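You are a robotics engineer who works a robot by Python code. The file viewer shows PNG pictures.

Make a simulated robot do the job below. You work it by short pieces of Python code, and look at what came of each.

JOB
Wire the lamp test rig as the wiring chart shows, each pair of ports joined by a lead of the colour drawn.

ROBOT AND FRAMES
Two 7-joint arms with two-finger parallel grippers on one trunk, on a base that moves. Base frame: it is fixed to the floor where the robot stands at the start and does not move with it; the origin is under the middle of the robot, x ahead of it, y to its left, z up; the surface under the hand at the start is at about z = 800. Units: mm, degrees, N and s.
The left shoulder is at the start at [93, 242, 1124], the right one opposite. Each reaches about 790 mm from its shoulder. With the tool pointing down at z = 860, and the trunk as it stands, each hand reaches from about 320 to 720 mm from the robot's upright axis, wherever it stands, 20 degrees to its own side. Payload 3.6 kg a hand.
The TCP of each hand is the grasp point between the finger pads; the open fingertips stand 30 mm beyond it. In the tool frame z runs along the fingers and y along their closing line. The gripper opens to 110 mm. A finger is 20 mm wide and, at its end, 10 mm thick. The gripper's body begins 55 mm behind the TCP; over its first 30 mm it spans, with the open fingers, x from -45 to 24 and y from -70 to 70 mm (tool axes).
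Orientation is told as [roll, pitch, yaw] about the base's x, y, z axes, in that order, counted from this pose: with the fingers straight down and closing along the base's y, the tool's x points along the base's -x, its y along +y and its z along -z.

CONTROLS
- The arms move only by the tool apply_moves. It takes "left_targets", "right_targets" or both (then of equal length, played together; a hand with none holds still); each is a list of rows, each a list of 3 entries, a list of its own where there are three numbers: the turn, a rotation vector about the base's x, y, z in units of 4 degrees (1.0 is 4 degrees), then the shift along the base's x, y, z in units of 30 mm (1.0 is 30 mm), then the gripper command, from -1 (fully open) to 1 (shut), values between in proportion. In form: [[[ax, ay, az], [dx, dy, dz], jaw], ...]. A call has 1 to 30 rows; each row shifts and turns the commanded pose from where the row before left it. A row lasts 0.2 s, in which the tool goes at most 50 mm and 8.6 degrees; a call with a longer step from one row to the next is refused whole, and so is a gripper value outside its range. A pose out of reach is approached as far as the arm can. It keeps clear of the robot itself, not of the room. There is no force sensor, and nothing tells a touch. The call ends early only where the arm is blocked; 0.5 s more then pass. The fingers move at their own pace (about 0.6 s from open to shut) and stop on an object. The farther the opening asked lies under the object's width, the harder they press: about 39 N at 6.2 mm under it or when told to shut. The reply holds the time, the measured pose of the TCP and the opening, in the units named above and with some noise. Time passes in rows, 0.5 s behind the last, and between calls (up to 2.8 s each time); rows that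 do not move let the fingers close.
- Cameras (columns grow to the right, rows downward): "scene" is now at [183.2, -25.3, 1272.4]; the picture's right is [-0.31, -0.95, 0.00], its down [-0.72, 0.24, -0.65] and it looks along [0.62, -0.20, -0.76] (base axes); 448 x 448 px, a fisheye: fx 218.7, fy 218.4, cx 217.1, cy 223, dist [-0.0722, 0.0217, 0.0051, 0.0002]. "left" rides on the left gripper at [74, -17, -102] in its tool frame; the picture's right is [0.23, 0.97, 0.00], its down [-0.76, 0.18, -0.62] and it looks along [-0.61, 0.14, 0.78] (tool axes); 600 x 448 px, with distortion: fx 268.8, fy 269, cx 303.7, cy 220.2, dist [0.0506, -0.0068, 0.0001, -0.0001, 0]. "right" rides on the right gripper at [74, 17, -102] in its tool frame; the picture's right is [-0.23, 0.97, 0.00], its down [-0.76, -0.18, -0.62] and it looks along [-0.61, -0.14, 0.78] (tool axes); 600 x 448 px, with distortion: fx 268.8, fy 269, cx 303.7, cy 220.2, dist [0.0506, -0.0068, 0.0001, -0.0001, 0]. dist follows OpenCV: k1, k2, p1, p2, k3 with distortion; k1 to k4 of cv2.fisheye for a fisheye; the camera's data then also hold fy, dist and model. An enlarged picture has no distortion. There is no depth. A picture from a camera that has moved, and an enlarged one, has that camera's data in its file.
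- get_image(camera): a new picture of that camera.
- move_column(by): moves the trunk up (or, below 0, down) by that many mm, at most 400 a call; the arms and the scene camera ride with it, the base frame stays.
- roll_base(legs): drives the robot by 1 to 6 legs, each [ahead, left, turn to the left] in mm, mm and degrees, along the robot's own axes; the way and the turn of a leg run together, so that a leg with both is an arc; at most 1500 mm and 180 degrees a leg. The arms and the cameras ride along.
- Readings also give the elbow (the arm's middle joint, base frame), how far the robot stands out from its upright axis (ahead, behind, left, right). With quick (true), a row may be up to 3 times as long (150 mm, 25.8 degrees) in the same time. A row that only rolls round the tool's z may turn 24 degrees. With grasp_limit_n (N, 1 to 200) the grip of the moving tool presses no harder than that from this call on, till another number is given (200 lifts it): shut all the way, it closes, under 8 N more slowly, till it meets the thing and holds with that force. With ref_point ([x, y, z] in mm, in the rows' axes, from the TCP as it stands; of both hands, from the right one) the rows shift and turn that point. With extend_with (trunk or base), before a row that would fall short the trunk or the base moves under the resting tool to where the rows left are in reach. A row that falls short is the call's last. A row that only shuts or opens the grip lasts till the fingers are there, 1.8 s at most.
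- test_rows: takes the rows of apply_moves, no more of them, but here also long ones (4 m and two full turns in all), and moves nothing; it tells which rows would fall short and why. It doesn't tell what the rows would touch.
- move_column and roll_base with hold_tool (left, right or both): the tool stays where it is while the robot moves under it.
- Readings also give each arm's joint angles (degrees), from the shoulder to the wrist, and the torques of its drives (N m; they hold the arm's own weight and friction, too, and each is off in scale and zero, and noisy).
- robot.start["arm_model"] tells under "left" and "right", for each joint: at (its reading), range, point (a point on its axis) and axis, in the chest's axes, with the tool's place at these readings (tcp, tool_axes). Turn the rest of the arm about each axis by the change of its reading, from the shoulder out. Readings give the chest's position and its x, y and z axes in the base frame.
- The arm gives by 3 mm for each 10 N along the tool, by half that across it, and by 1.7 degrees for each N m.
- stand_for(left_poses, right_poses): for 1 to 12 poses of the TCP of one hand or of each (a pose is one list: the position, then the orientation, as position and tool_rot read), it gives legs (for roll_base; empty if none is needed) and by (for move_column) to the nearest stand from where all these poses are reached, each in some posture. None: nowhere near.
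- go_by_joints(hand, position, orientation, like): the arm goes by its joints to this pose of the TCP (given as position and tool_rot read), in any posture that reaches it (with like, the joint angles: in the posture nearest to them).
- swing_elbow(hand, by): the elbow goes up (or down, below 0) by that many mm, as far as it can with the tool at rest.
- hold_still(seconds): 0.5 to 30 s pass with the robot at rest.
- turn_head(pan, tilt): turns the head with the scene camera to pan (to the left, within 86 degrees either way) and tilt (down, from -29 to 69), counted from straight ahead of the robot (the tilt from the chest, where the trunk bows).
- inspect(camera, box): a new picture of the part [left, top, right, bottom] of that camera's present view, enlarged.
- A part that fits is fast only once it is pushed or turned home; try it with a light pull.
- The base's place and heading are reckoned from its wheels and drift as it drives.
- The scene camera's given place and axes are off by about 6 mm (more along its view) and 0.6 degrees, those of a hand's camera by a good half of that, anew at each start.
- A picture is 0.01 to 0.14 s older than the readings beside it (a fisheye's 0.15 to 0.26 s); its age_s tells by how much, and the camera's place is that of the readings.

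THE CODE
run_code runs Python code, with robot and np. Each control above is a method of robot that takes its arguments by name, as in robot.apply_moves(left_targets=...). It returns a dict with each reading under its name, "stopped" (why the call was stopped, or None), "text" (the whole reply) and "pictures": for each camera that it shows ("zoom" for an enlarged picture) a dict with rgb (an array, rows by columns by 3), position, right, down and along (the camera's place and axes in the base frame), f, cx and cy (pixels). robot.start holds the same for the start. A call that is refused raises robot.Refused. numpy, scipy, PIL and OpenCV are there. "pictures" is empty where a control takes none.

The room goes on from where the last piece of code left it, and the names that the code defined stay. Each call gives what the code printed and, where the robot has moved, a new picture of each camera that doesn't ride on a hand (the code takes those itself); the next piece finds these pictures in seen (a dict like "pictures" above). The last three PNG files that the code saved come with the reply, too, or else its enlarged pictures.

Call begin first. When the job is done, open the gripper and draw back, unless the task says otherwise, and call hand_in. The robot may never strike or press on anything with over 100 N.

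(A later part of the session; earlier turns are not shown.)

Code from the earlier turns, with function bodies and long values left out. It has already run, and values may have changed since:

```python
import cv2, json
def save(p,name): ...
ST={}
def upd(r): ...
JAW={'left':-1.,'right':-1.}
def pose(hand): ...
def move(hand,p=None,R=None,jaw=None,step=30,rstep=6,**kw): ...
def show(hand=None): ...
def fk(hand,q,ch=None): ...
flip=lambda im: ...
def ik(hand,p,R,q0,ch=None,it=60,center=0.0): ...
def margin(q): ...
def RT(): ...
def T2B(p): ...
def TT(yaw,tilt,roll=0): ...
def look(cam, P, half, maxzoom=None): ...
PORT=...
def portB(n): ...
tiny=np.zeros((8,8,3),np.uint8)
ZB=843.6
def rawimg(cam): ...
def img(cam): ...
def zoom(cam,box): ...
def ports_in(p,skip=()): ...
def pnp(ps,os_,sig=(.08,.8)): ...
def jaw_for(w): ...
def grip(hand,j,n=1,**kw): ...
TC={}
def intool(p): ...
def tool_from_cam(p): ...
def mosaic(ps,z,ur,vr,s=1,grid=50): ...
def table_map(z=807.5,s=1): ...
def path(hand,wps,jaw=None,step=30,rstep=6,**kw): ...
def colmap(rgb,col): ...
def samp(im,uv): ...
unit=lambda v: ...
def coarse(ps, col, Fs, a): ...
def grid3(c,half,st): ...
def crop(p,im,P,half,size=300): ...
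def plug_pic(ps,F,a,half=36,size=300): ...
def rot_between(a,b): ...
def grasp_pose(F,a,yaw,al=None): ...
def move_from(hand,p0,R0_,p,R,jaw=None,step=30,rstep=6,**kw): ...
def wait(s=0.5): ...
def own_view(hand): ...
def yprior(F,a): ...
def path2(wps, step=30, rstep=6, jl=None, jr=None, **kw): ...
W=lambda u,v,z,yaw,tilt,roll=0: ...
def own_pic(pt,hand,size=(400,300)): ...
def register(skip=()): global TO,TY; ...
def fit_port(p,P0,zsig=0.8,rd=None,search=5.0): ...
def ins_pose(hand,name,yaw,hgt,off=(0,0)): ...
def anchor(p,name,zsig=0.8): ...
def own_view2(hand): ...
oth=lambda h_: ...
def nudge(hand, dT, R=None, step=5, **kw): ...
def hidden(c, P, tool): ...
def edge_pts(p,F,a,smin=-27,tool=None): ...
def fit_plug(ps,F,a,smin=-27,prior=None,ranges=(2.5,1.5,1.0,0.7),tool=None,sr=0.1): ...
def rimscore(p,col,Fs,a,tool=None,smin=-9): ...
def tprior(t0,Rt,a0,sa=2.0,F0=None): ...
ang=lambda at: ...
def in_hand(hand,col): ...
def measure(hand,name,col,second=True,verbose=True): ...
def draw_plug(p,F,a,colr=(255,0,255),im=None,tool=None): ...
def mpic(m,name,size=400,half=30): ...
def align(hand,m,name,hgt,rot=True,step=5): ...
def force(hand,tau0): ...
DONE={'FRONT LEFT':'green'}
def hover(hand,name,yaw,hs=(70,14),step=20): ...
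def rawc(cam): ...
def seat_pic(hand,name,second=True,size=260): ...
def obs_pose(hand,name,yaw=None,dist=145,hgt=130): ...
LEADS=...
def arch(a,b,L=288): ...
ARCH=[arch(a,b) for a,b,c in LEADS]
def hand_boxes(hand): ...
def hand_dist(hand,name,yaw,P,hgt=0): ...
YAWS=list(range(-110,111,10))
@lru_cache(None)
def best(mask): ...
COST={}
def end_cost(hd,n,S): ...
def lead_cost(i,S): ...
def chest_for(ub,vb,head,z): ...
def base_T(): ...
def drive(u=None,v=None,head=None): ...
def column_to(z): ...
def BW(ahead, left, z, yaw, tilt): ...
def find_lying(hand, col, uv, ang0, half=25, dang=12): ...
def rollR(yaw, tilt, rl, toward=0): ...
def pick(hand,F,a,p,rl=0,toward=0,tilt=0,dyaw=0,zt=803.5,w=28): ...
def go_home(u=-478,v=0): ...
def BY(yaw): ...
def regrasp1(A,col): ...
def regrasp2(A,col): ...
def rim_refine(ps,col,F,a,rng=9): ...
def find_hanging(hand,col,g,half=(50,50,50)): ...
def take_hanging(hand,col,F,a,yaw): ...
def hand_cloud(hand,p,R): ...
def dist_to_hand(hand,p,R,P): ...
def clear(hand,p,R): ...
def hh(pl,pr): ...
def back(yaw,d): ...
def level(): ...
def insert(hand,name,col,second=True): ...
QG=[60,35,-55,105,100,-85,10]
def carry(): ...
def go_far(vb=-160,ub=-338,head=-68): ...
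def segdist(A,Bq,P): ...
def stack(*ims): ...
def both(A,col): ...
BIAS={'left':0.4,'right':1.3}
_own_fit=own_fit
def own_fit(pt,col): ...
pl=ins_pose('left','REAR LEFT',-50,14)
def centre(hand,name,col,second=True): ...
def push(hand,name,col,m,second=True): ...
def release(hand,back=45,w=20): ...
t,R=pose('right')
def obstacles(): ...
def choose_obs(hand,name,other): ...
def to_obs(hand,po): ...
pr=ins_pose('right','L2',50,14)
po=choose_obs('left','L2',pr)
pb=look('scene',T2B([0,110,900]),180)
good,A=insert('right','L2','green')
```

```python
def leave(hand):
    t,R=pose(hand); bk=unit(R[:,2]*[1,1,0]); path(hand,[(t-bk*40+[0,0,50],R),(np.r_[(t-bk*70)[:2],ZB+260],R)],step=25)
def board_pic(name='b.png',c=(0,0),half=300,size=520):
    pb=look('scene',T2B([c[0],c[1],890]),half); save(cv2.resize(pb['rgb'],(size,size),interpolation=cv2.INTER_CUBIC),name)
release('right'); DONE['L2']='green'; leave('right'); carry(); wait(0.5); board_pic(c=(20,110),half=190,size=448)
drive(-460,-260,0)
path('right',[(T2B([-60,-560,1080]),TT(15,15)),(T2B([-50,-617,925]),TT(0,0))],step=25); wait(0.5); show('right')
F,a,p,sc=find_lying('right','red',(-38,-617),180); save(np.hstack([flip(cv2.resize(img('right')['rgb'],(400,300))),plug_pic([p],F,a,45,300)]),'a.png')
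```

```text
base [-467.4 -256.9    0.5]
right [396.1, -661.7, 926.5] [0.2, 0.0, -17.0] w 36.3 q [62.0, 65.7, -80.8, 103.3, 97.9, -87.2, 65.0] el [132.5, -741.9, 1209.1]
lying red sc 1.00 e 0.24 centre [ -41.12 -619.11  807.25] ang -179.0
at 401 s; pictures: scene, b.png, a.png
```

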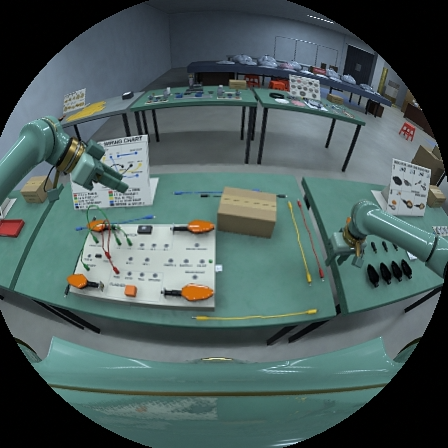

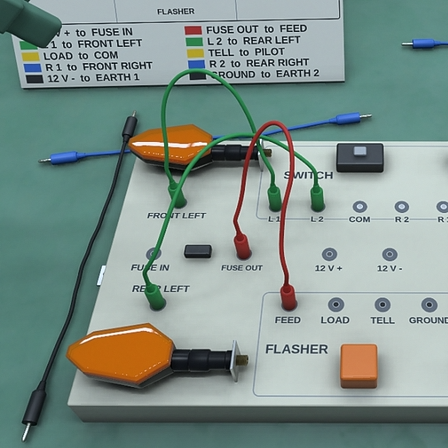

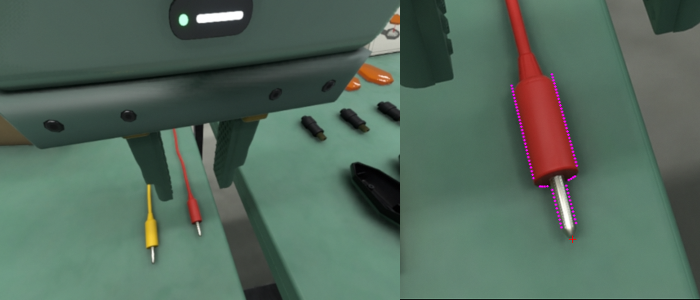

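```python
good=pick('right',F,a,p); print(good)
if good:
    path('right',[(T2B([30,-612,980]),TT(5,10)),(T2B([140,-600,1100]),TT(10,20)),(T2B([190,-585,1180]),TT(20,25)),(T2B([150,-560,1290]),TT(35,30))],step=20); show('right')
    pb=look('scene',T2B([170,-560,1080]),300); save(cv2.resize(pb['rgb'],(300,300)),'b.png')
    column_to(1390); move('right',*BW(440,-200,1402,70,30),step=25)
    go_home(); register(DONE)
    good,pic=both('right','red'); save(pic,'a.png')
```

```text
picked [ -38.03 -618.23  832.9 ] aim [ -40.12 -619.09  833.5 ] w 10.6
True
right [606.7, -666.1, 1289.6] [-0.3, -30.2, 18.4] w 10.6 q [97.1, 43.2, -61.8, 69.1, 120.5, -108.5, 25.2] el [259.3, -702.4, 1317.7]
base [-473.2   -2.9   -0.3]
register 21 shift [ 0.07 -1.54 -0.23] rms 0.11
hang left sc 0.99 rim 0.84 [ -27.51  -24.16 1087.79] [-0.    0.09 -1.  ] e 0.27
hang left sc 0.25 rim 0.50 [ -31.74  -40.6  1091.89] [-0.01 -0.   -1.  ] e 0.23
hang left sc 1.00 rim 0.98 [ -28.48  -54.45 1082.79] [-0.01 -0.01 -1.  ] e 0.28
hang left sc 1.00 rim 0.96 [ -28.45  -54.44 1082.85] [-0.01 -0.01 -1.  ] e 0.26
w 11.5 q [ 62.  21. -72.  96.  92. -76.   9.]
in hand left [13.13  0.13 36.41] ang 34.9 e 0.17 sc 0.97
hang right sc 0.88 rim 0.74 [ -32.93   -1.47 1118.27] [ 0.26  0.21 -0.94] e 0.58
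hang right sc 0.98 rim 0.99 [ -34.39   -1.16 1119.64] [-0.05  0.35 -0.94] e 0.39
w 11.5 q [ 43.  30. -47. 103. 103. -74.  -9.]
in hand right [13.72  0.6  38.83] ang 35.1 e 0.27 sc 0.80
both hold
at 444 s; pictures: scene, b.png, a.png
```

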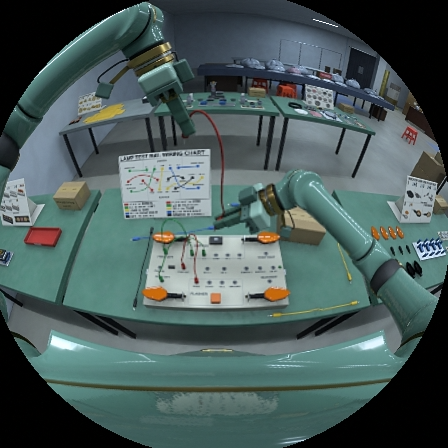

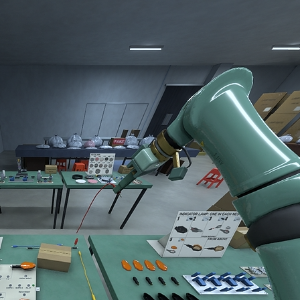

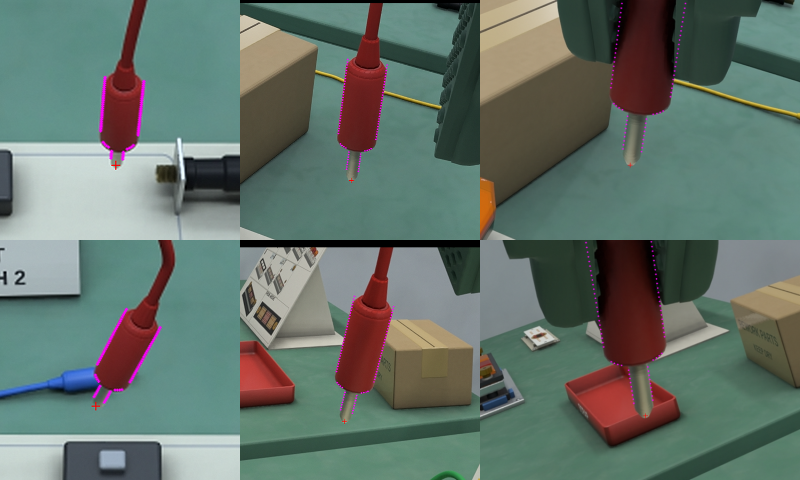

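```python
level(); in_hand('left','red'); in_hand('right','red'); register(DONE)
pl=ins_pose('left','FUSE IN',-75,14); pr=ins_pose('right','12V+',55,95,(-8,-10))
print(hh(pl,pr),clear('left',*pl),clear('right',*pr),clear('right',*ins_pose('right','12V+',60,-16)))
path2([(ins_pose('left','FUSE IN',-70,215,(0,10)),ins_pose('right','12V+',55,215,(-10,-5))),(ins_pose('left','FUSE IN',-75,70,back(-75,12)),pr),(pl,pr)],step=20); wait(0.5)
board_pic(c=(10,110),half=190,size=448)
good,A=insert('left','FUSE IN','red'); save(A,'a.png')
```

```text
in hand left [12.95  0.13 36.6 ] ang 33.8 e 0.38 sc 0.96
in hand right [13.66  0.6  38.99] ang 34.8 e 0.26 sc 0.99
register 21 shift [-0.15 -0.1  -0.04] rms 0.24
152 {} {} {}
 own (72, 0.04, array([-0.21, -0.06,  0.1 ])) tip [ 0.8  -0.38 12.67] ang 34.6 e 0.17 sc 0.96
 two (72, 0.037, array([-0.3 ,  0.54,  0.4 ])) tip [ 1.06 -1.08 12.25] Ft [12.8   0.21 37.01] ang 35.0 axis [-0.01  0.02 -1.  ] e 0.27 sc 1.00
  tip [ 0.2  -0.96  5.97] own [ 0.08 -0.6   6.09] e 0.31 s2 1.00
  tip [ 0.28 -0.49  4.71] own [-0.23  0.78  5.47] e 0.29 s2 1.00
  entered [ 0.07  0.16 -2.87] by readings -2.4
   -12: z -9.3 F 4;   -17: z -11.7 F 9;   -20: z -15.8 F 9;   -22: z -15.8 F 13;   -24: z -15.9 F 20;
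FUSE IN seated
at 460 s; pictures: scene, b.png, a.png
```

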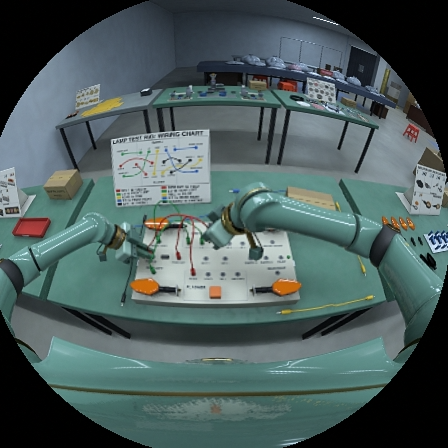

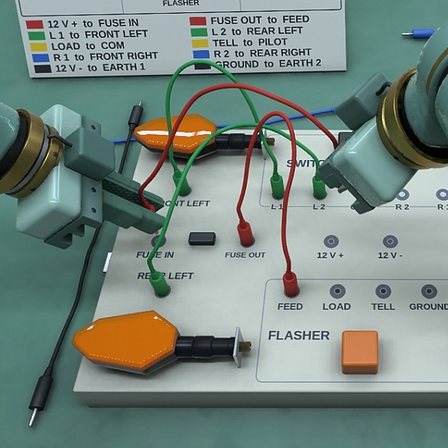

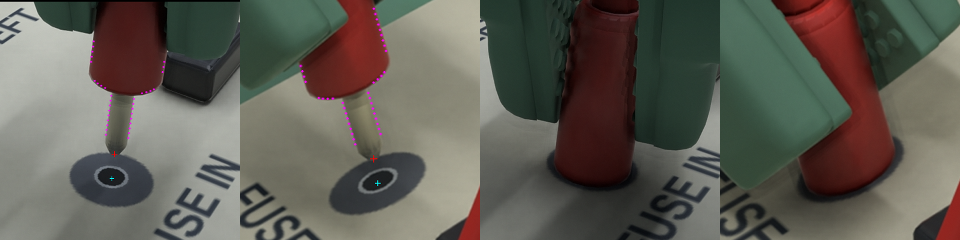

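```python
release('left'); DONE['FUSE IN']='red'
pr=ins_pose('right','12V+',58,14); po=choose_obs('left','12V+',pr); to_obs('left',po)
path('right',[ins_pose('right','12V+',58,55,back(58,10)),pr],step=15); wait(0.5)
good,A=insert('right','12V+','red'); save(A,'a.png')
if good:
    release('right'); DONE['12V+']='red'; leave('right'); carry(); wait(0.5)
board_pic(c=(20,90),half=200,size=520)
```

```text
obs (-70, 150, 215, 48, 104, 80, 11)
 own (72, 0.034, array([ 0.03, -1.26,  1.09])) tip [-0.06 -0.09 13.56] ang 34.5 e 0.14 sc 0.99
 two (72, 0.033, array([-1.48,  0.72,  1.68])) tip [-0.49 -0.63 13.57] Ft [13.74  0.64 38.92] ang 36.5 axis [-0.02 -0.02 -1.  ] e 0.17 sc 1.00
  tip [ 0.23 -0.4   6.22] own [0.84 0.35 6.1 ] e 0.21 s2 1.00
  entered [ 0.03  0.04 -3.8 ] by readings -3.1
   -12: z -10.3 F 5;   -17: z -12.7 F 10;   -20: z -16.2 F 10;   -22: z -16.2 F 12;   -24: z -16.2 F 16;
12V+ seated
at 484 s; pictures: scene, a.png, b.png
```

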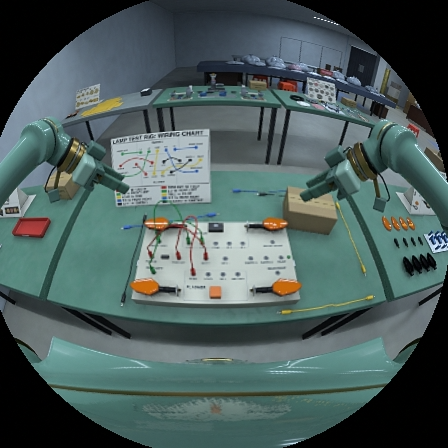

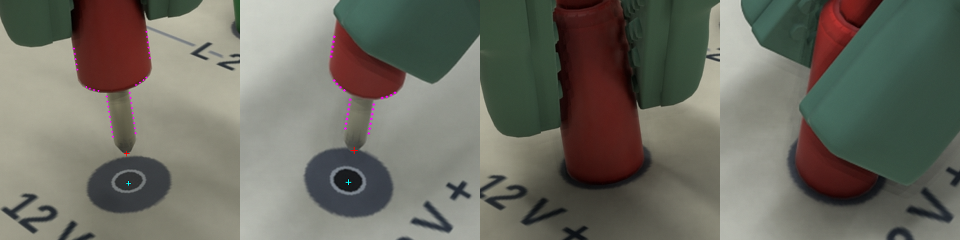

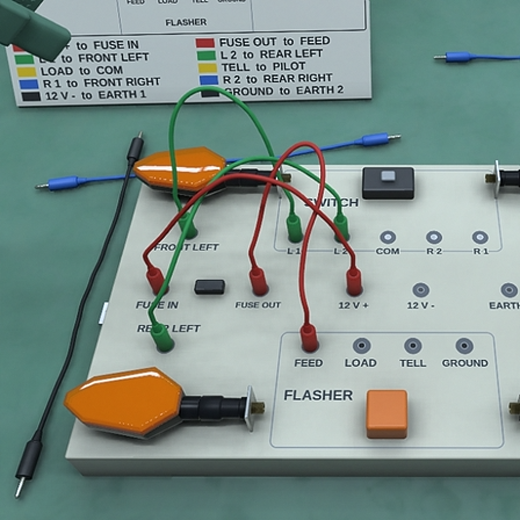

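```python
def end_cost(hd,n,S):
    sg=-1 if hd=='left' else 1; hi=100 if hd=='left' else 110; lo=-50 if hd=='left' else -10
    return min((COST[hd,n,y][S].sum()+(max(0,sg*y-80)/30)**2*0.5+(max(0,10-sg*y)/50)**2*0.4+abs(sg*y-50)*0.002,y) for y in YAWS if lo<=sg*y<=hi)
def lead_cost(i,S):
    a,b,c=LEADS[i]; o=[]
    for l,r_ in ((a,b),(b,a)):
        if PORT[l][1]-PORT[r_][1]<-30: continue
        cl,yl=end_cost('left',l,S); cr,yr=end_cost('right',r_,S); o.append((cl+cr,((l,yl,round(float(cl),1)),(r_,yr,round(float(cr),1)))))
    return min(o)
best.cache_clear(); M0=0b1111; print(best(M0)[0])
for i,ys in best(M0)[1]: print(LEADS[i][2],ys)
import itertools
rs=[]
for perm in itertools.permutations(range(4,10)):
    S=[0,1,2,3]; tot=0; det=[]
    for i in perm:
        key=(i,tuple(sorted(S)))
        if key not in globals().setdefault('_LC',{}): _LC[key]=lead_cost(i,S)
        c,ys=_LC[key]; tot+=c; det.append(ys); S=S+[i]
    rs.append((tot,det))
rs.sort(key=lambda x:x[0])
for t_,d in rs[:6]: print(round(t_,1),d)
save(tiny,'a.png')
```

```text
11.193295169589206
yellow (('LOAD', 0, 0.1), ('COM', 50, 0.0))
blue (('R1', -10, 0.1), ('FRONT RIGHT', 50, 0.0))
blue (('R2', 20, 2.2), ('REAR RIGHT', 50, 0.0))
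black (('12V-', 30, 2.4), ('EARTH1', -10, 2.4))
black (('GROUND', -20, 0.1), ('EARTH2', 80, 3.8))
yellow (('TELL', 0, 0.1), ('PILOT', 50, 0.0))
11.2 [(('LOAD', 0, 0.1), ('COM', 50, 0.0)), (('R1', -10, 0.1), ('FRONT RIGHT', 50, 0.0)), (('R2', 20, 2.2), ('REAR RIGHT', 50, 0.0)), (('12V-', 30, 2.4), ('EARTH1', -10, 2.4)), (('GROUND', -20, 0.1), ('EARTH2', 80, 3.8)), (('TELL', 0, 0.1), ('PILOT', 50, 0.0))]
12.9 [(('R1', -50, 0.0), ('FRONT RIGHT', 50, 0.0)), (('LOAD', 0, 0.1), ('COM', 40, 1.7)), (('R2', 20, 2.2), ('REAR RIGHT', 50, 0.0)), (('12V-', 30, 2.4), ('EARTH1', -10, 2.4)), (('GROUND', -20, 0.1), ('EARTH2', 80, 3.8)), (('TELL', 0, 0.1), ('PILOT', 50, 0.0))]
18.4 [(('LOAD', 0, 0.1), ('COM', 50, 0.0)), (('R2', 30, 0.5), ('REAR RIGHT', 50, 0.0)), (('R1', -20, 9.0), ('FRONT RIGHT', 50, 0.0)), (('12V-', 30, 2.4), ('EARTH1', -10, 2.4)), (('GROUND', -20, 0.1), ('EARTH2', 80, 3.8)), (('TELL', 0, 0.1), ('PILOT', 50, 0.0))]
19.0 [(('LOAD', 0, 0.1), ('COM', 50, 0.0)), (('R1', -10, 0.1), ('FRONT RIGHT', 50, 0.0)), (('R2', 20, 2.2), ('REAR RIGHT', 50, 0.0)), (('12V-', 30, 2.4), ('EARTH1', -10, 2.4)), (('TELL', 0, 0.1), ('PILOT', 50, 0.0)), (('GROUND', 10, 0.5), ('EARTH2', 80, 11.2))]
19.2 [(('R1', -50, 0.0), ('FRONT RIGHT', 50, 0.0)), (('R2', 0, 0.2), ('REAR RIGHT', 50, 0.0)), (('LOAD', 0, 0.1), ('COM', 20, 10.1)), (('12V-', 30, 2.4), ('EARTH1', -10, 2.4)), (('GROUND', -20, 0.1), ('EARTH2', 80, 3.8)), (('TELL', 0, 0.1), ('PILOT', 50, 0.0))]
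20.6 [(('LOAD', 0, 0.1), ('COM', 50, 0.0)), (('R1', -10, 0.1), ('FRONT RIGHT', 50, 0.0)), (('12V-', 40, 0.6), ('EARTH1', 50, 0.0)), (('R2', 20, 15.8), ('REAR RIGHT', 50, 0.0)), (('GROUND', -20, 0.1), ('EARTH2', 80, 3.8)), (('TELL', 0, 0.1), ('PILOT', 50, 0.0))]
at 484 s; pictures: a.png
```

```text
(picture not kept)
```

```python
drive(-540,-140,0)
path('right',[(T2B([-150,-480,1060]),TT(70,20)),(T2B([-174,-565,925]),TT(90,0))],step=25); wait(0.5); show('right')
F,a,p,sc=find_lying('right','yellow',(-174,-553),-90); pic0=plug_pic([p],F,a,45,240)
good=sc>0.7 and pick('right',F,a,p); print(good)
if good:
    path('right',[(T2B([-170,-475,1000]),TT(90,10)),(T2B([-160,-380,1110]),TT(85,20)),(T2B([-150,-300,1190]),TT(80,30)),(T2B([-110,-300,1297]),TT(80,30))],step=20); show('right')
    column_to(1390); move('right',*BW(440,-160,1402,78,30),step=25)
    go_home(v=-60); register(DONE)
    good,pic=both('right','yellow'); save(stack(pic0,pic),'a.png')
else: save(pic0,'a.png')
```

```text
base [-533.  -137.6    0.1]
right [292.9, -578.5, 924.4] [0.1, -0.1, 73.0] w 36.5 q [52.5, 78.5, -74.2, 107.2, 97.5, -81.1, -36.1] el [28.9, -614.0, 1230.0]
lying yellow sc 1.00 e 0.62 centre [-170.38 -554.13  807.25] ang -90.5
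picked [-173.05 -551.64  833.2 ] aim [-170.37 -553.13  833.5 ] w 10.9
True
right [429.3, -344.5, 1296.7] [0.4, -29.9, 62.7] w 10.9 q [102.4, 50.9, -65.6, 106.9, 149.2, -108.0, 18.1] el [186.0, -583.8, 1321.2]
base [-479.7  -62.8    0.1]
register 19 shift [ 1.43  0.37 -0.02] rms 0.05
hang left sc 1.00 rim 0.73 [ -34.41 -125.8  1080.83] [-0.01 -0.06 -1.  ] e 0.31
hang left sc 1.00 rim 0.77 [ -35.08 -120.22 1080.61] [-0.   -0.04 -1.  ] e 0.43
hang left sc 1.00 rim 0.79 [ -35.04 -120.3  1081.1 ] [-0.   -0.05 -1.  ] e 0.44
w 11.7 q [ 61.  20. -71.  95.  92. -74.   7.]
in hand left [14.97  0.06 36.73] ang 34.6 e 0.27 sc 0.84
hang right sc 0.99 rim 0.96 [ -45.46  -69.57 1118.67] [-0.07  0.32 -0.94] e 0.42
hang right sc 0.99 rim 0.97 [ -45.05  -69.59 1118.13] [-0.07  0.32 -0.94] e 0.42
w 11.5 q [ 55.  38. -64. 103. 109. -61. -13.]
in hand right [12.74  0.84 39.73] ang 33.9 e 0.25 sc 0.99
both hold
at 526 s; pictures: scene, a.png
```

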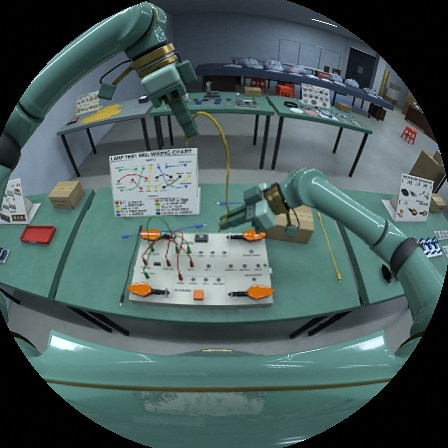

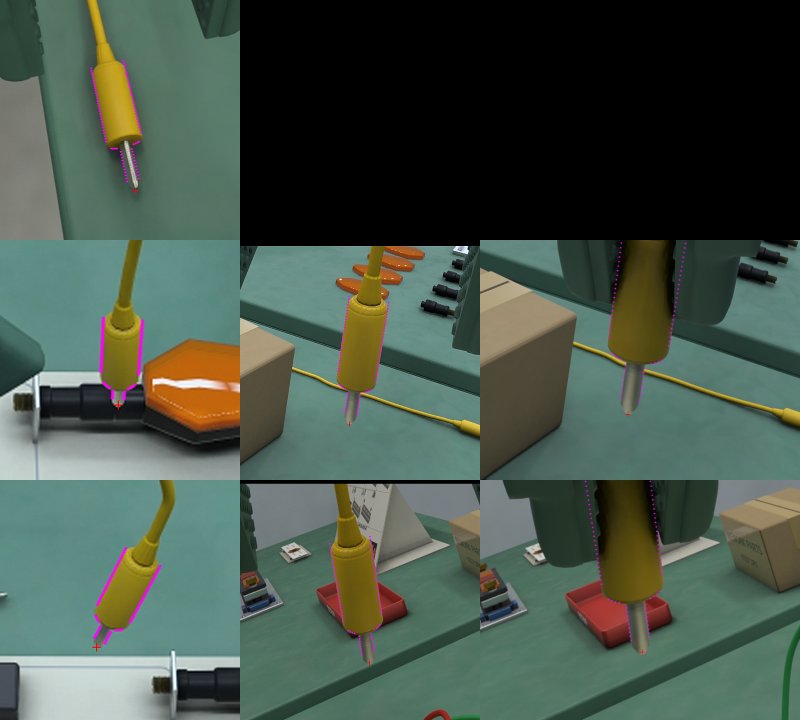

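```python
def chk(hand,pz,ch=None,q0=None):
    q,e=ik(hand,*pz,q0 if q0 is not None else QG,ch,center=0.3); pts=fk(hand,q,ch)[2]
    return hand[0],np.round(q).astype(int).tolist(),'OK' if e<3e-3 else 'FAIL',int(margin(q)),'fore-arch',int(segdist(pts[3],pts[5],obstacles()))
level(); in_hand('left','yellow'); in_hand('right','yellow'); register(DONE)
pl=ins_pose('left','LOAD',5,14); pr=ins_pose('right','COM',75,75,(-25,-100)); pr2=ins_pose('right','COM',80,-16)
print(hh(pl,pr),clear('left',*ins_pose('left','LOAD',5,-16)),clear('right',*pr),clear('right',*pr2))
for st in (base_T(),(-500,-140,20)):
    ch=chest_for(*st,1285); print(st,chk('left',pl,ch),chk('left',ins_pose('left','LOAD',0,200,(-40,-20)),ch),chk('right',pr,ch),chk('right',pr2,ch),sep='\n  ')
board_pic(c=(0,-20),half=300,size=448)
```

```text
in hand left [14.49  0.02 37.43] ang 34.3 e 0.29 sc 0.99
in hand right [13.04  0.75 39.04] ang 34.6 e 0.34 sc 1.00
register 19 shift [0.23 0.23 0.02] rms 0.20
89 {'FUSE OUT/FEED': 15} {} {}
(np.float64(-481.20789385039143), np.float64(-63.99020702930034), np.float64(0.14475182889924554))
  ('l', [19, 14, -48, 113, 29, -112, 91], 'OK', 30, 'fore-arch', 161)
  ('l', [104, 23, -105, 134, 92, -109, 149], 'OK', 9, 'fore-arch', 305)
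  ('r', [54, 26, -58, 88, 92, -79, -5], 'OK', 48, 'fore-arch', 323)
  ('r', [55, 3, -62, 52, 87, -67, -28], 'OK', 25, 'fore-arch', 195)
(-500, -140, 20)
  ('l', [40, 14, -66, 99, 40, -95, 81], 'OK', 36, 'fore-arch', 161)
  ('l', [88, 20, -90, 121, 83, -104, 114], 'OK', 22, 'fore-arch', 309)
  ('r', [48, 42, -55, 100, 84, -73, 10], 'OK', 43, 'fore-arch', 323)
  ('r', [49, 18, -54, 67, 78, -65, -12], 'OK', 40, 'fore-arch', 195)
at 530 s; pictures: scene, b.png
```

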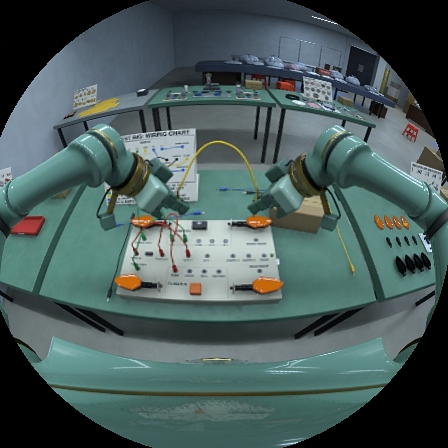

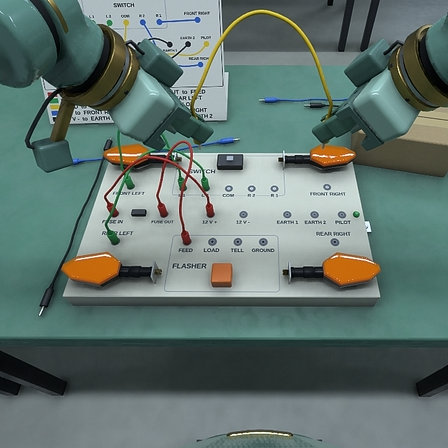

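```python
drive(-510,-155,22); upd(robot.turn_head(pan=-8,tilt=50)); register(DONE); register(DONE)
pl=ins_pose('left','LOAD',5,14); pr=ins_pose('right','COM',75,75,(-25,-100))
path2([(ins_pose('left','LOAD',-10,200,(-60,-10)),ins_pose('right','COM',75,210,(-70,-140))),(ins_pose('left','LOAD',5,65,(-35,0)),ins_pose('right','COM',75,100,(-40,-110))),(pl,pr)],step=20); wait(0.5); show()
board_pic(c=(0,0),half=220,size=448)
good,A=insert('left','LOAD','yellow'); save(A,'a.png')
```

```text
base [-508.4 -150.8   22.5]
register 20 shift [-0.19  1.3   0.16] rms 0.07
register 20 shift [ 0.09  0.07 -0.01] rms 0.09
left [570.0, -47.8, 913.2] [-0.1, -34.1, -12.0] w 11.7 q [66.3, 15.4, -96.1, 94.6, 50.9, -80.2, 98.4] el [382.5, 244.1, 1136.7]
right [623.5, -202.2, 975.8] [0.2, -34.8, 58.2] w 11.5 q [62.2, 48.2, -74.4, 99.6, 86.0, -58.4, 11.5] el [380.4, -514.1, 1169.6]
 own (72, 0.036, array([-1.67,  0.53,  1.43])) tip [ 0.62 -1.92 13.22] ang 34.7 e 0.27 sc 0.99
 two (72, 0.033, array([-0.92, -0.87,  0.91])) tip [ 1.62 -1.69 12.58] Ft [14.31  0.1  38.12] ang 35.4 axis [-0.02 -0.   -1.  ] e 0.37 sc 0.92
  tip [-0.19  0.67  5.55] own [-1.06  0.46  6.03] e 0.33 s2 0.92
  tip [-0.4   0.69  4.7 ] own [-1.11  0.53  5.16] e 0.29 s2 0.92
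  tip [-0.36  0.73  4.73] own [-1.08  0.55  5.2 ] e 0.28 s2 0.92
  tip [ 0.71 -0.27  4.63] own [ 0.04 -0.43  5.05] e 0.24 s2 0.92
  entered [ 0.24  0.13 -4.29] by readings -4.8
   -12: z -10.2 F 6;   -17: z -11.8 F 13;   -20: z -15.9 F 14;   -22: z -16.3 F 21;   -24: z -16.3 F 25;
LOAD seated
at 548 s; pictures: scene, b.png, a.png
```

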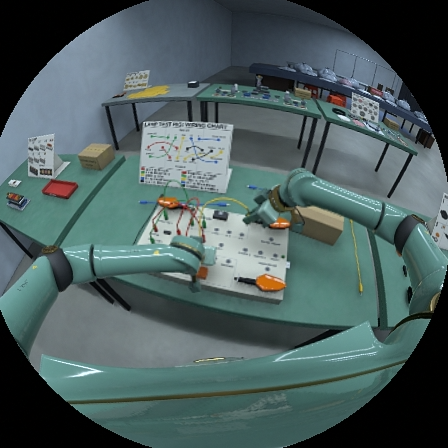

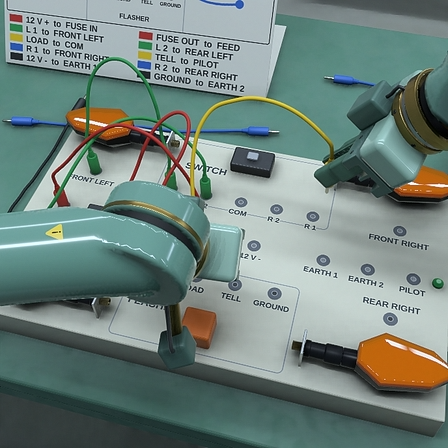

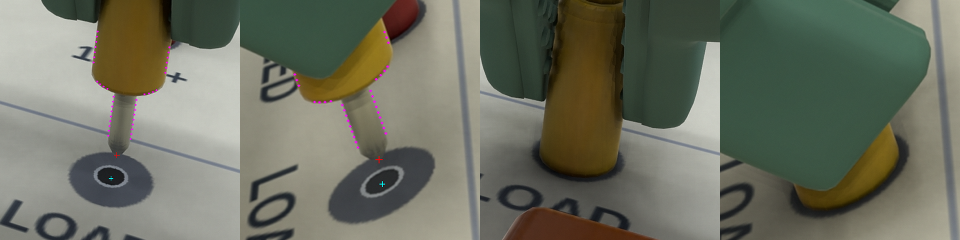

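```python
def choose_obs(hand,name,other):
    O=obstacles(); tgt=portB(name)+[0,0,8]; co=other[0]+other[1]@TC[oth(hand)][0]; sg=-1 if hand=='left' else 1; res_=[]
    plugs=np.array([portB(n)+[0,0,z] for n in DONE for z in (5,15,25,35)]); oc=hand_cloud(oth(hand),*other)
    for yaw in range(-45,126,5):
        for dist,hgt in ((145,130),(190,130),(170,170),(150,215),(200,220),(110,235)):
            p,R=obs_pose(hand,name,sg*yaw,dist,hgt); c=p+R@TC[hand][0]
            fingers=p+np.array([[0,y,z] for y in (-68,-55,55,68) for z in (30,0,-30)])@R.T
            d1=min(dist_to_hand(hand,p,R,O),np.linalg.norm(O[:,None]-fingers,axis=2).min()-10); d2=min(dist_to_hand(hand,p,R,oc),dist_to_hand(oth(hand),*other,fingers)-10)
            an=np.degrees(np.arccos(unit(c-tgt)@unit(co-tgt)))
            if d1<30 or d2<40 or an<40: continue
            if hidden(c,np.array([tgt+[0,0,10]]),other)[0]: continue
            los=min(segdist(tgt,c,plugs)-6,segdist(tgt,c,O)+3,16)
            q,e=ik(hand,p,R,QG,center=0.3,it=40)
            if e>3e-3 or margin(q)<15 or q[1]>85: continue
            res_.append((los*1.5+min(an,80)*0.2-np.linalg.norm(c-tgt)*0.03+min(d1,50)*0.1,sg*yaw,dist,hgt,int(d1),int(d2),int(an),int(los)))
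    res_.sort(reverse=True); print('obs',res_[0][1:]); return obs_pose(hand,name,*res_[0][1:4])
release('left'); DONE['LOAD']='yellow'
pr=ins_pose('right','COM',80,14); po=choose_obs('left','COM',pr); to_obs('left',po)
path('right',[ins_pose('right','COM',80,50,back(80,15)),pr],step=15); wait(0.5)
good,A=insert('right','COM','yellow'); save(A,'a.png')
if good:
    release('right'); DONE['COM']='yellow'; leave('right'); carry(); wait(0.5)
board_pic(c=(20,20),half=240,size=520)
```

```text
obs (-50, 200, 220, 57, 153, 85, 11)
 own (72, 0.032, array([-1.18,  0.16,  0.3 ])) tip [ 1.95 -2.52 13.67] ang 34.7 e 0.38 sc 1.00
 two (72, 0.029, array([-1.77,  3.65,  2.32])) tip [ 2.51 -0.71 12.28] Ft [12.58  0.73 39.78] ang 36.0 axis [ 0.   -0.03 -1.  ] e 0.30 sc 1.00
  tip [ 0.15 -0.41  4.82] own [-0.13 -1.33  5.7 ] e 0.23 s2 1.00
  entered [-0.33 -0.19 -2.99] by readings -3.1
   -12: z -9.1 F 5;   -17: z -11.6 F 11;   -20: z -16.1 F 11;   -22: z -17.2 F 13;   -24: z -16.3 F 16;
COM seated
at 572 s; pictures: scene, a.png, b.png
```

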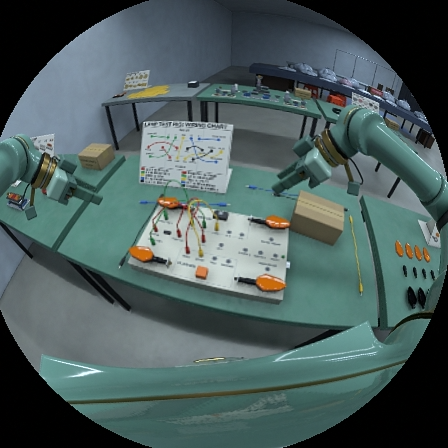

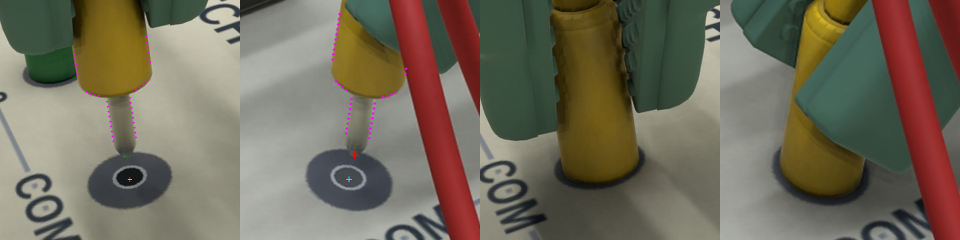

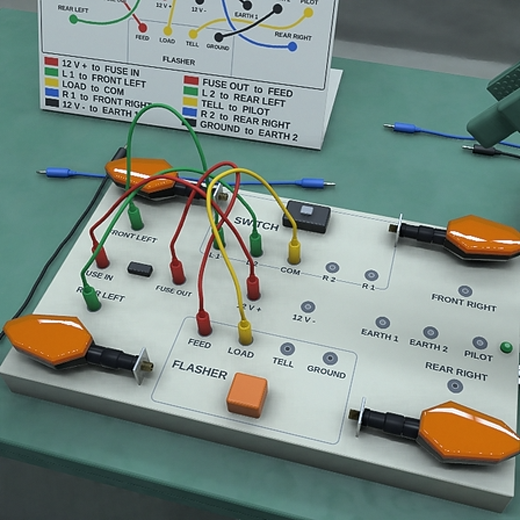

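```python
def regrasp1(A,col,dt=0):
    B_=oth(A); sg=1 if A=='left' else -1; zc=ST['chest position'][2]
    two=lambda a_,b_:(a_,b_) if A=='left' else (b_,a_)
    JAW[B_]=jaw_for(60)
    path2([two(BW(430,sg*(140+dt*0.5),zc+12,-sg*80,30+dt),BW(420,-sg*190,zc-190,sg*75,38)),two(None,BW(425,-sg*90,zc-235,sg*80,38))],step=25); wait(3)
    F,a,ps,sc,e=find_hanging(B_,col,BW(438,sg*60,zc-305,0,0)[0],(54,54,45)); pic=plug_pic(ps,F,a,45,300)
    if sc<0.55 or e>1.0: print('unsure'); return False,pic
    good,pic2=take_hanging(B_,col,F,a,BY(sg*80)); return good,pic2
def regrasp2(A,col,dt=0):
    B_=oth(A); sg=1 if A=='left' else -1; zc=ST['chest position'][2]
    two=lambda a_,b_:(a_,b_) if A=='left' else (b_,a_)
    path2([two(BW(433,sg*140,zc-48,-sg*80,35+dt),BW(438,-sg*40,zc-208,sg*80,30)),two(BW(438,sg*140,zc-178,-sg*80,45+dt),BW(438,-sg*55,zc-78,sg*80,25)),two(BW(443,sg*(65+dt*0.3),zc-248-dt*0.35,-sg*80,58+dt),BW(438,-sg*55,zc+12,sg*80,20))],step=25)
    grip(A,jaw_for(50),2); move(A,*BW(428,sg*125,zc-208,-sg*80,35),step=20); wait(1.5)
    F,a,ps,sc,e=find_hanging(A,col,BW(440,sg*5,zc-280,0,0)[0],(45,45,36)); pic=plug_pic(ps,F,a,45,300)
    if sc<0.55 or e>1.0: print('unsure'); return False,pic
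    good,pic2=take_hanging(A,col,F,a,BY(-sg*80)); return good,pic2
def both(A,col,dt=0):
    good,pic=regrasp1(A,col,dt)
    if good:
        good,pic2=regrasp2(A,col,dt); pic=stack(pic,pic2)
    print('both hold' if good else 'REGRASP INCOMPLETE'); return good,pic
R=rollR(-90,-20,0); pz=(T2B([358,-95,807])-R[:,2]*28,R)
for st in ((-380,-170,-68),(-360,-200,-60),(-380,-120,-68),(-380,-230,-50)): print(st,chk('left',pz,chest_for(*st,1285),[50,70,-60,70,110,-70,-30]))
edge=T2B(np.array([270,15,801])+np.linspace(0,1,30)[:,None]*np.array([150,0,265]))
print(dist_to_hand('left',*pz,edge),dist_to_hand('left',pz[0]+[0,0,90],R,edge))
save(tiny,'a.png')
```

```text
(-380, -170, -68) ('l', [19, 72, -48, 50, 103, -79, -23], 'OK', 48, 'fore-arch', 231)
(-360, -200, -60) ('l', [29, 69, -55, 55, 97, -84, -19], 'OK', 53, 'fore-arch', 223)
(-380, -120, -68) ('l', [28, 67, -49, 46, 98, -86, -19], 'OK', 44, 'fore-arch', 211)
(-380, -230, -50) ('l', [47, 51, -53, 32, 84, -89, -32], 'OK', 29, 'fore-arch', 192)
55.55947066503969 72.35494379910845
at 572 s; pictures: a.png
```

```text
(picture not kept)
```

```python
go_far(-190,-365,-62)
path('left',[(T2B([250,-280,1130]),rollR(-85,10,0)),(T2B([345,-170,1010]),rollR(-90,-10,0)),(T2B([356,-135,920]),R)],step=25); wait(0.5); show('left')
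F,a,p,sc=find_lying('left','blue',(358,-98),90); save(np.hstack([flip(cv2.resize(img('left')['rgb'],(400,300))),plug_pic([p],F,a,45,300)]),'a.png')
```

```text
base [-431.4 -191.6  -63.6]
base [-366.6 -193.2  -63.7]
left [928.1, -318.3, 919.2] [0.1, 19.8, -106.7] w 36.6 q [57.1, 83.8, -85.6, 70.8, 109.7, -87.4, -10.4] el [778.7, -165.4, 1246.1]
lying blue sc 1.00 e 0.12 centre [ 363.39 -101.65  807.25] ang 91.6
at 588 s; pictures: scene, a.png
```

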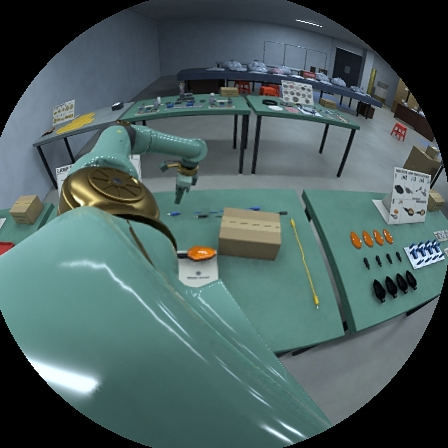

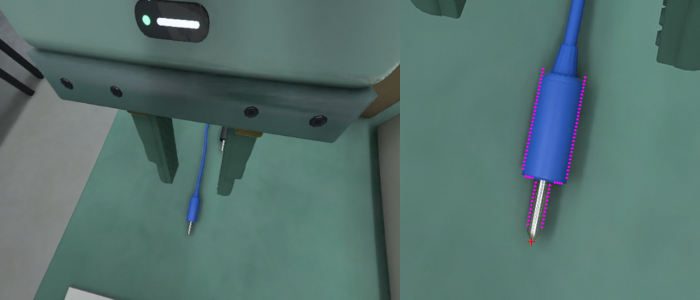

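```python
good=pick('left',F,a,p,tilt=-20,zt=804.5); print(good); t,R=pose('left'); pa=look('left',t+R@[0,0,27],50); pic=flip(cv2.resize(pa['rgb'],(320,240)))
if good:
    path('left',[(T2B([365,-190,1000]),rollR(-90,-10,0)),(T2B([370,-290,1120]),rollR(-90,0,4)),(T2B([365,-350,1190]),rollR(-85,8,4)),(T2B([320,-370,1297]),rollR(-80,15,0))],step=20); wait(0.5)
    show('left'); pb=look('scene',T2B([320,-400,1050]),330); pic=np.hstack([pic,cv2.resize(pb['rgb'],(240,240))])
save(pic,'a.png')
```

```text
picked [ 363.03 -111.84  834.2 ] aim [ 363.68 -111.91  832.69] w 10.9
True
left [824.5, -534.4, 1298.3] [0.2, -15.1, -96.8] w 10.9 q [105.2, 69.2, -65.4, 72.2, 140.9, -141.2, 41.9] el [765.8, -249.1, 1319.8]
at 598 s; pictures: scene, a.png
```

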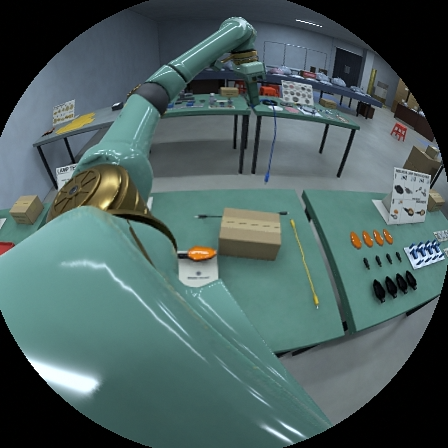

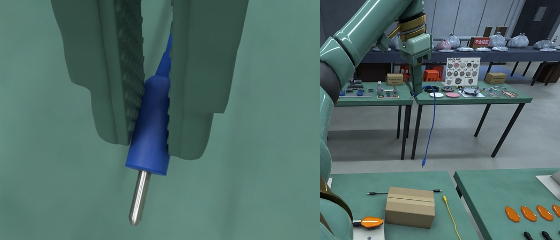

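```python
column_to(1390)
move('left',*BW(450,200,1402,-70,20),step=25)
go_home(v=-150); register(DONE)
good,pic=both('left','blue',-12); save(pic,'a.png')
```

```text
base [-429.6 -190.8    0.4]
base [-474.4 -149.9    0.3]
register 16 shift [ 1.09 -1.88 -0.22] rms 0.13
hang right sc 1.00 rim 0.60 [ -25.19  -82.88 1080.17] [ 0.01  0.06 -1.  ] e 0.26
hang right sc 1.00 rim 0.67 [ -28.71  -88.34 1081.37] [ 0.    0.04 -1.  ] e 0.25
hang right sc 1.00 rim 0.68 [ -28.74  -88.3  1081.35] [ 0.    0.05 -1.  ] e 0.31
w 11.5 q [ 62.  21. -72.  95.  91. -72.   6.]
in hand right [11.84  0.77 38.94] ang 34.2 e 0.31 sc 0.98
hang left sc 0.98 rim 0.98 [ -32.91 -133.94 1121.27] [-0.06 -0.38 -0.92] e 0.20
hang left sc 0.99 rim 0.67 [ -31.52 -133.08 1121.87] [-0.06 -0.38 -0.92] e 0.27
w 11.6 q [ 43.  32. -47. 101. 109. -73. -15.]
in hand left [12.71 -0.08 41.53] ang 35.2 e 0.09 sc 0.97
both hold
at 634 s; pictures: scene, a.png
```

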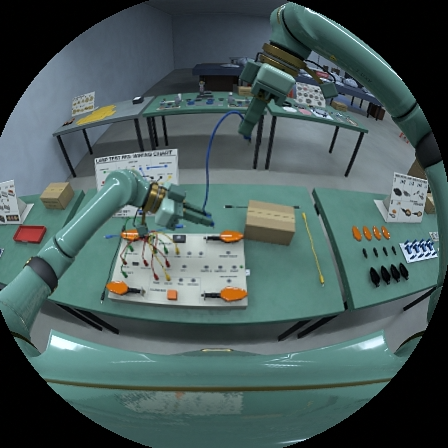

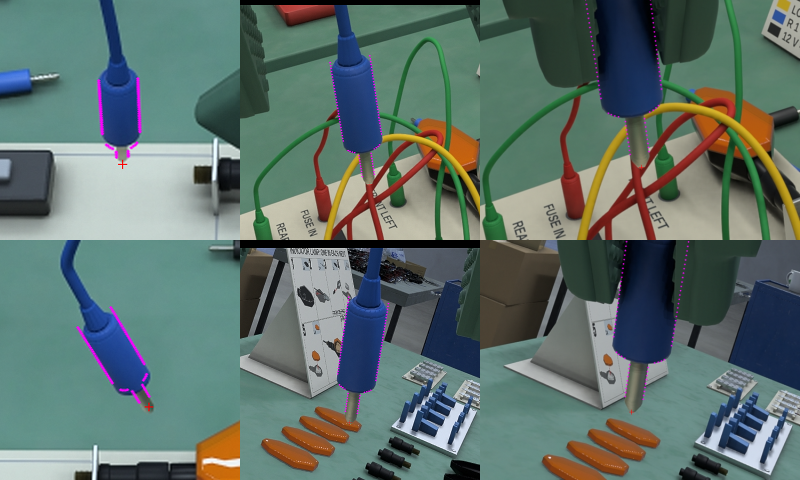

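```python
level(); drive(-470,-200,10); register(DONE); in_hand('left','blue'); in_hand('right','blue')
pl=ins_pose('left','R1',-10,14); pr=ins_pose('right','FRONT RIGHT',60,75,(-15,-75)); pr2=ins_pose('right','FRONT RIGHT',60,-16)
print(hh(pl,pr),clear('left',*ins_pose('left','R1',-10,-16)),clear('right',*pr2),chk('left',pl),chk('right',pr),chk('right',pr2),sep='\n')
path2([(ins_pose('left','R1',-15,200,(-60,-15)),ins_pose('right','FRONT RIGHT',60,200,(-60,-90))),(ins_pose('left','R1',-10,65,(-20,0)),ins_pose('right','FRONT RIGHT',60,100,(-25,-75))),(pl,pr)],step=20); wait(0.5)
board_pic(c=(20,-100),half=220,size=400)
good,A=insert('left','R1','blue'); save(A,'a.png')
```

```text
base [-473.5 -202.9    9.9]
register 16 shift [-0.25 -1.61 -0.03] rms 0.13
in hand left [12.75 -0.17 41.14] ang 34.5 e 0.18 sc 0.96
in hand right [11.77  0.62 39.3 ] ang 34.4 e 0.22 sc 0.87
97
{'LOAD/COM': 23}
{}
('l', [47, 15, -65, 87, 45, -81, 66], 'OK', 38, 'fore-arch', 115)
('r', [46, 45, -55, 106, 79, -71, 18], 'OK', 38, 'fore-arch', 400)
('r', [41, 27, -56, 86, 65, -64, 11], 'OK', 50, 'fore-arch', 304)
 own (72, 0.025, array([-1.2 ,  2.9 ,  0.77])) tip [ 0.33 -2.37 12.4 ] ang 34.9 e 0.08 sc 0.93
 two (72, 0.023, array([-1.8 ,  1.14,  1.01])) tip [ 1.23 -2.41 11.75] Ft [12.03  0.08 43.1 ] ang 35.6 axis [-0.02  0.   -1.  ] e 0.16 sc 0.89
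  tip [0.49 1.27 5.58] own [-0.81  1.32  6.49] e 0.08 s2 0.88
  tip [-0.26  0.91  4.79] own [-1.45  0.96  5.63] e 0.10 s2 0.87
  tip [0.2  0.91 5.27] own [-1.06  0.96  6.15] e 0.08 s2 0.88
  tip [ 0.76 -0.19  4.68] own [-0.44 -0.15  5.5 ] e 0.11 s2 0.88
  entered [ 0.11  0.08 -3.92] by readings -3.4
   -12: z -11.0 F 5;   -17: z -12.1 F 14;   -20: z -16.0 F 14;   -22: z -16.2 F 17;   -24: z -16.5 F 22;
R1 seated
at 654 s; pictures: scene, b.png, a.png
```

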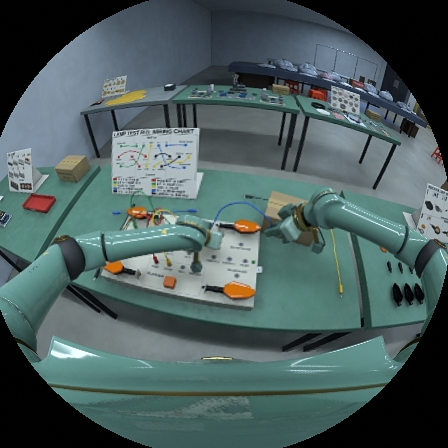

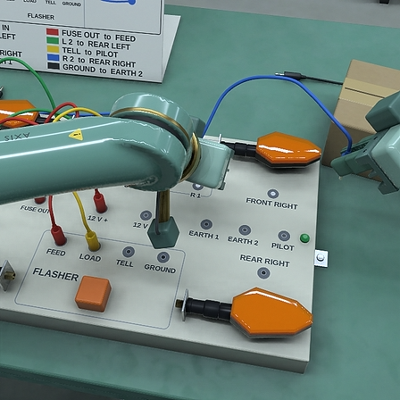

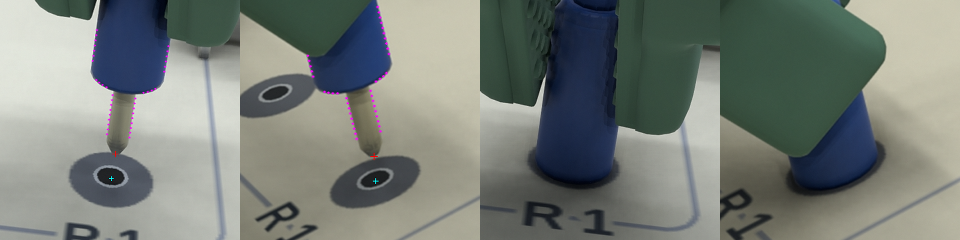

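```python
release('left'); DONE['R1']='blue'
pr=ins_pose('right','FRONT RIGHT',45,14); po=choose_obs('left','FRONT RIGHT',pr); to_obs('left',po)
path('right',[ins_pose('right','FRONT RIGHT',48,55,back(48,15)),pr],step=15); wait(0.5)
good,A=insert('right','FRONT RIGHT','blue'); save(A,'a.png')
if good:
    release('right'); DONE['FRONT RIGHT']='blue'; leave('right'); carry(); wait(0.5)
board_pic(c=(20,-20),half=290,size=520)
```

```text
obs (-85, 150, 215, 66, 106, 81, 11)
 own (72, 0.026, array([-1.39,  1.69,  0.82])) tip [ 1.89 -4.69 14.74] ang 34.0 e 0.36 sc 0.86
 two (72, 0.028, array([-1.18,  3.26,  2.59])) tip [ 2.48 -4.23 14.04] Ft [11.74  0.56 39.18] ang 35.1 axis [-0.01 -0.01 -1.  ] e 0.26 sc 1.00
  tip [-0.42 -0.07  4.96] own [-0.14  0.17  4.9 ] e 0.19 s2 1.00
  entered [ 0.09  0.05 -3.75] by readings -4.3
   -12: z -10.6 F 5;   -17: z -12.6 F 8;   -20: z -17.6 F 10;   -22: z -17.9 F 15;   -24: z -17.4 F 16;
FRONT RIGHT seated
at 678 s; pictures: scene, a.png, b.png
```

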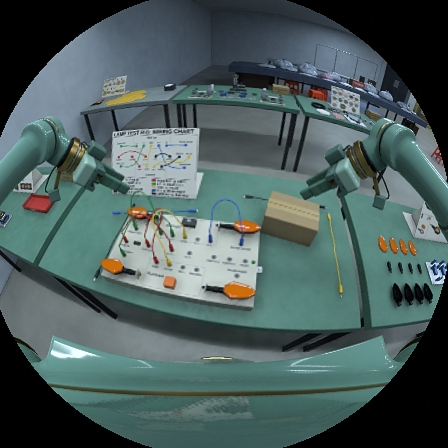

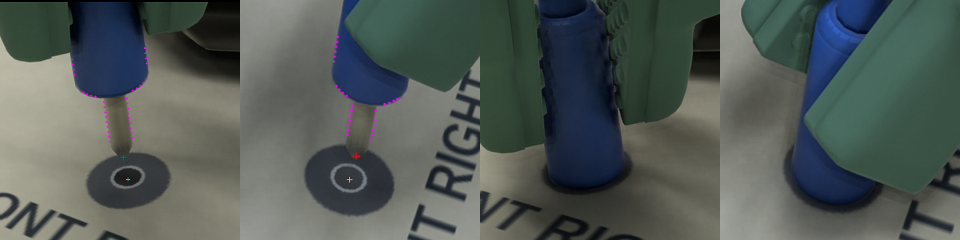

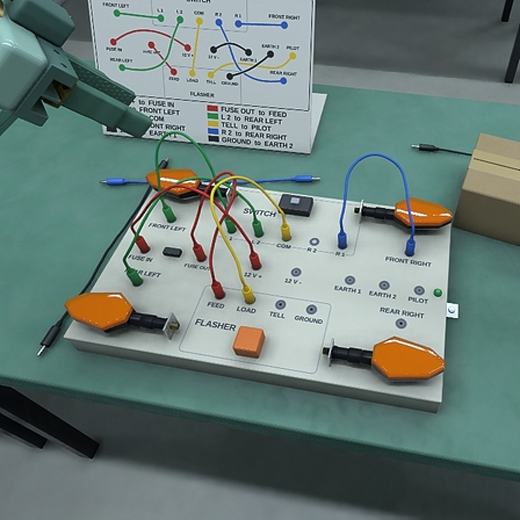

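```python
drive(-500,130,0); upd(robot.turn_head(pan=10,tilt=50)); register(DONE)
ps=[img('scene')]+[look('scene',T2B([u,v,807]),230) for u in (200,-50) for v in (200,480)]
save(mosaic(ps,807.3,(-230,330),(-30,650),1.0),'b.png')
R=rollR(0,0,8,-90); print(chk('left',(T2B([-137,298,833]),R)))
path('left',[(T2B([-140,330,1100]),rollR(-20,15,0)),(T2B([-150,312,935]),R)],step=25); wait(0.5); show('left')
F,a,p,sc=find_lying('left','black',(-137,294),180); save(np.hstack([flip(cv2.resize(img('left')['rgb'],(400,300))),plug_pic([p],F,a,45,300)]),'a.png')
```

```text
base [-502.5  131.8   -0.5]
register 13 shift [-2.99 -0.93 -0.16] rms 0.06
('l', [38, 40, -70, 104, 76, -89, 85], 'OK', 40, 'fore-arch', 192)
left [570.5, 251.7, 934.0] [-7.8, -0.1, -17.3] w 35.9 q [67.0, 51.1, -92.7, 121.4, 89.5, -84.9, 97.7] el [559.4, 557.0, 1188.7]
lying black sc 0.92 e 0.69 centre [-139.87  295.89  807.25] ang 177.7
at 686 s; pictures: scene, b.png, a.png
```

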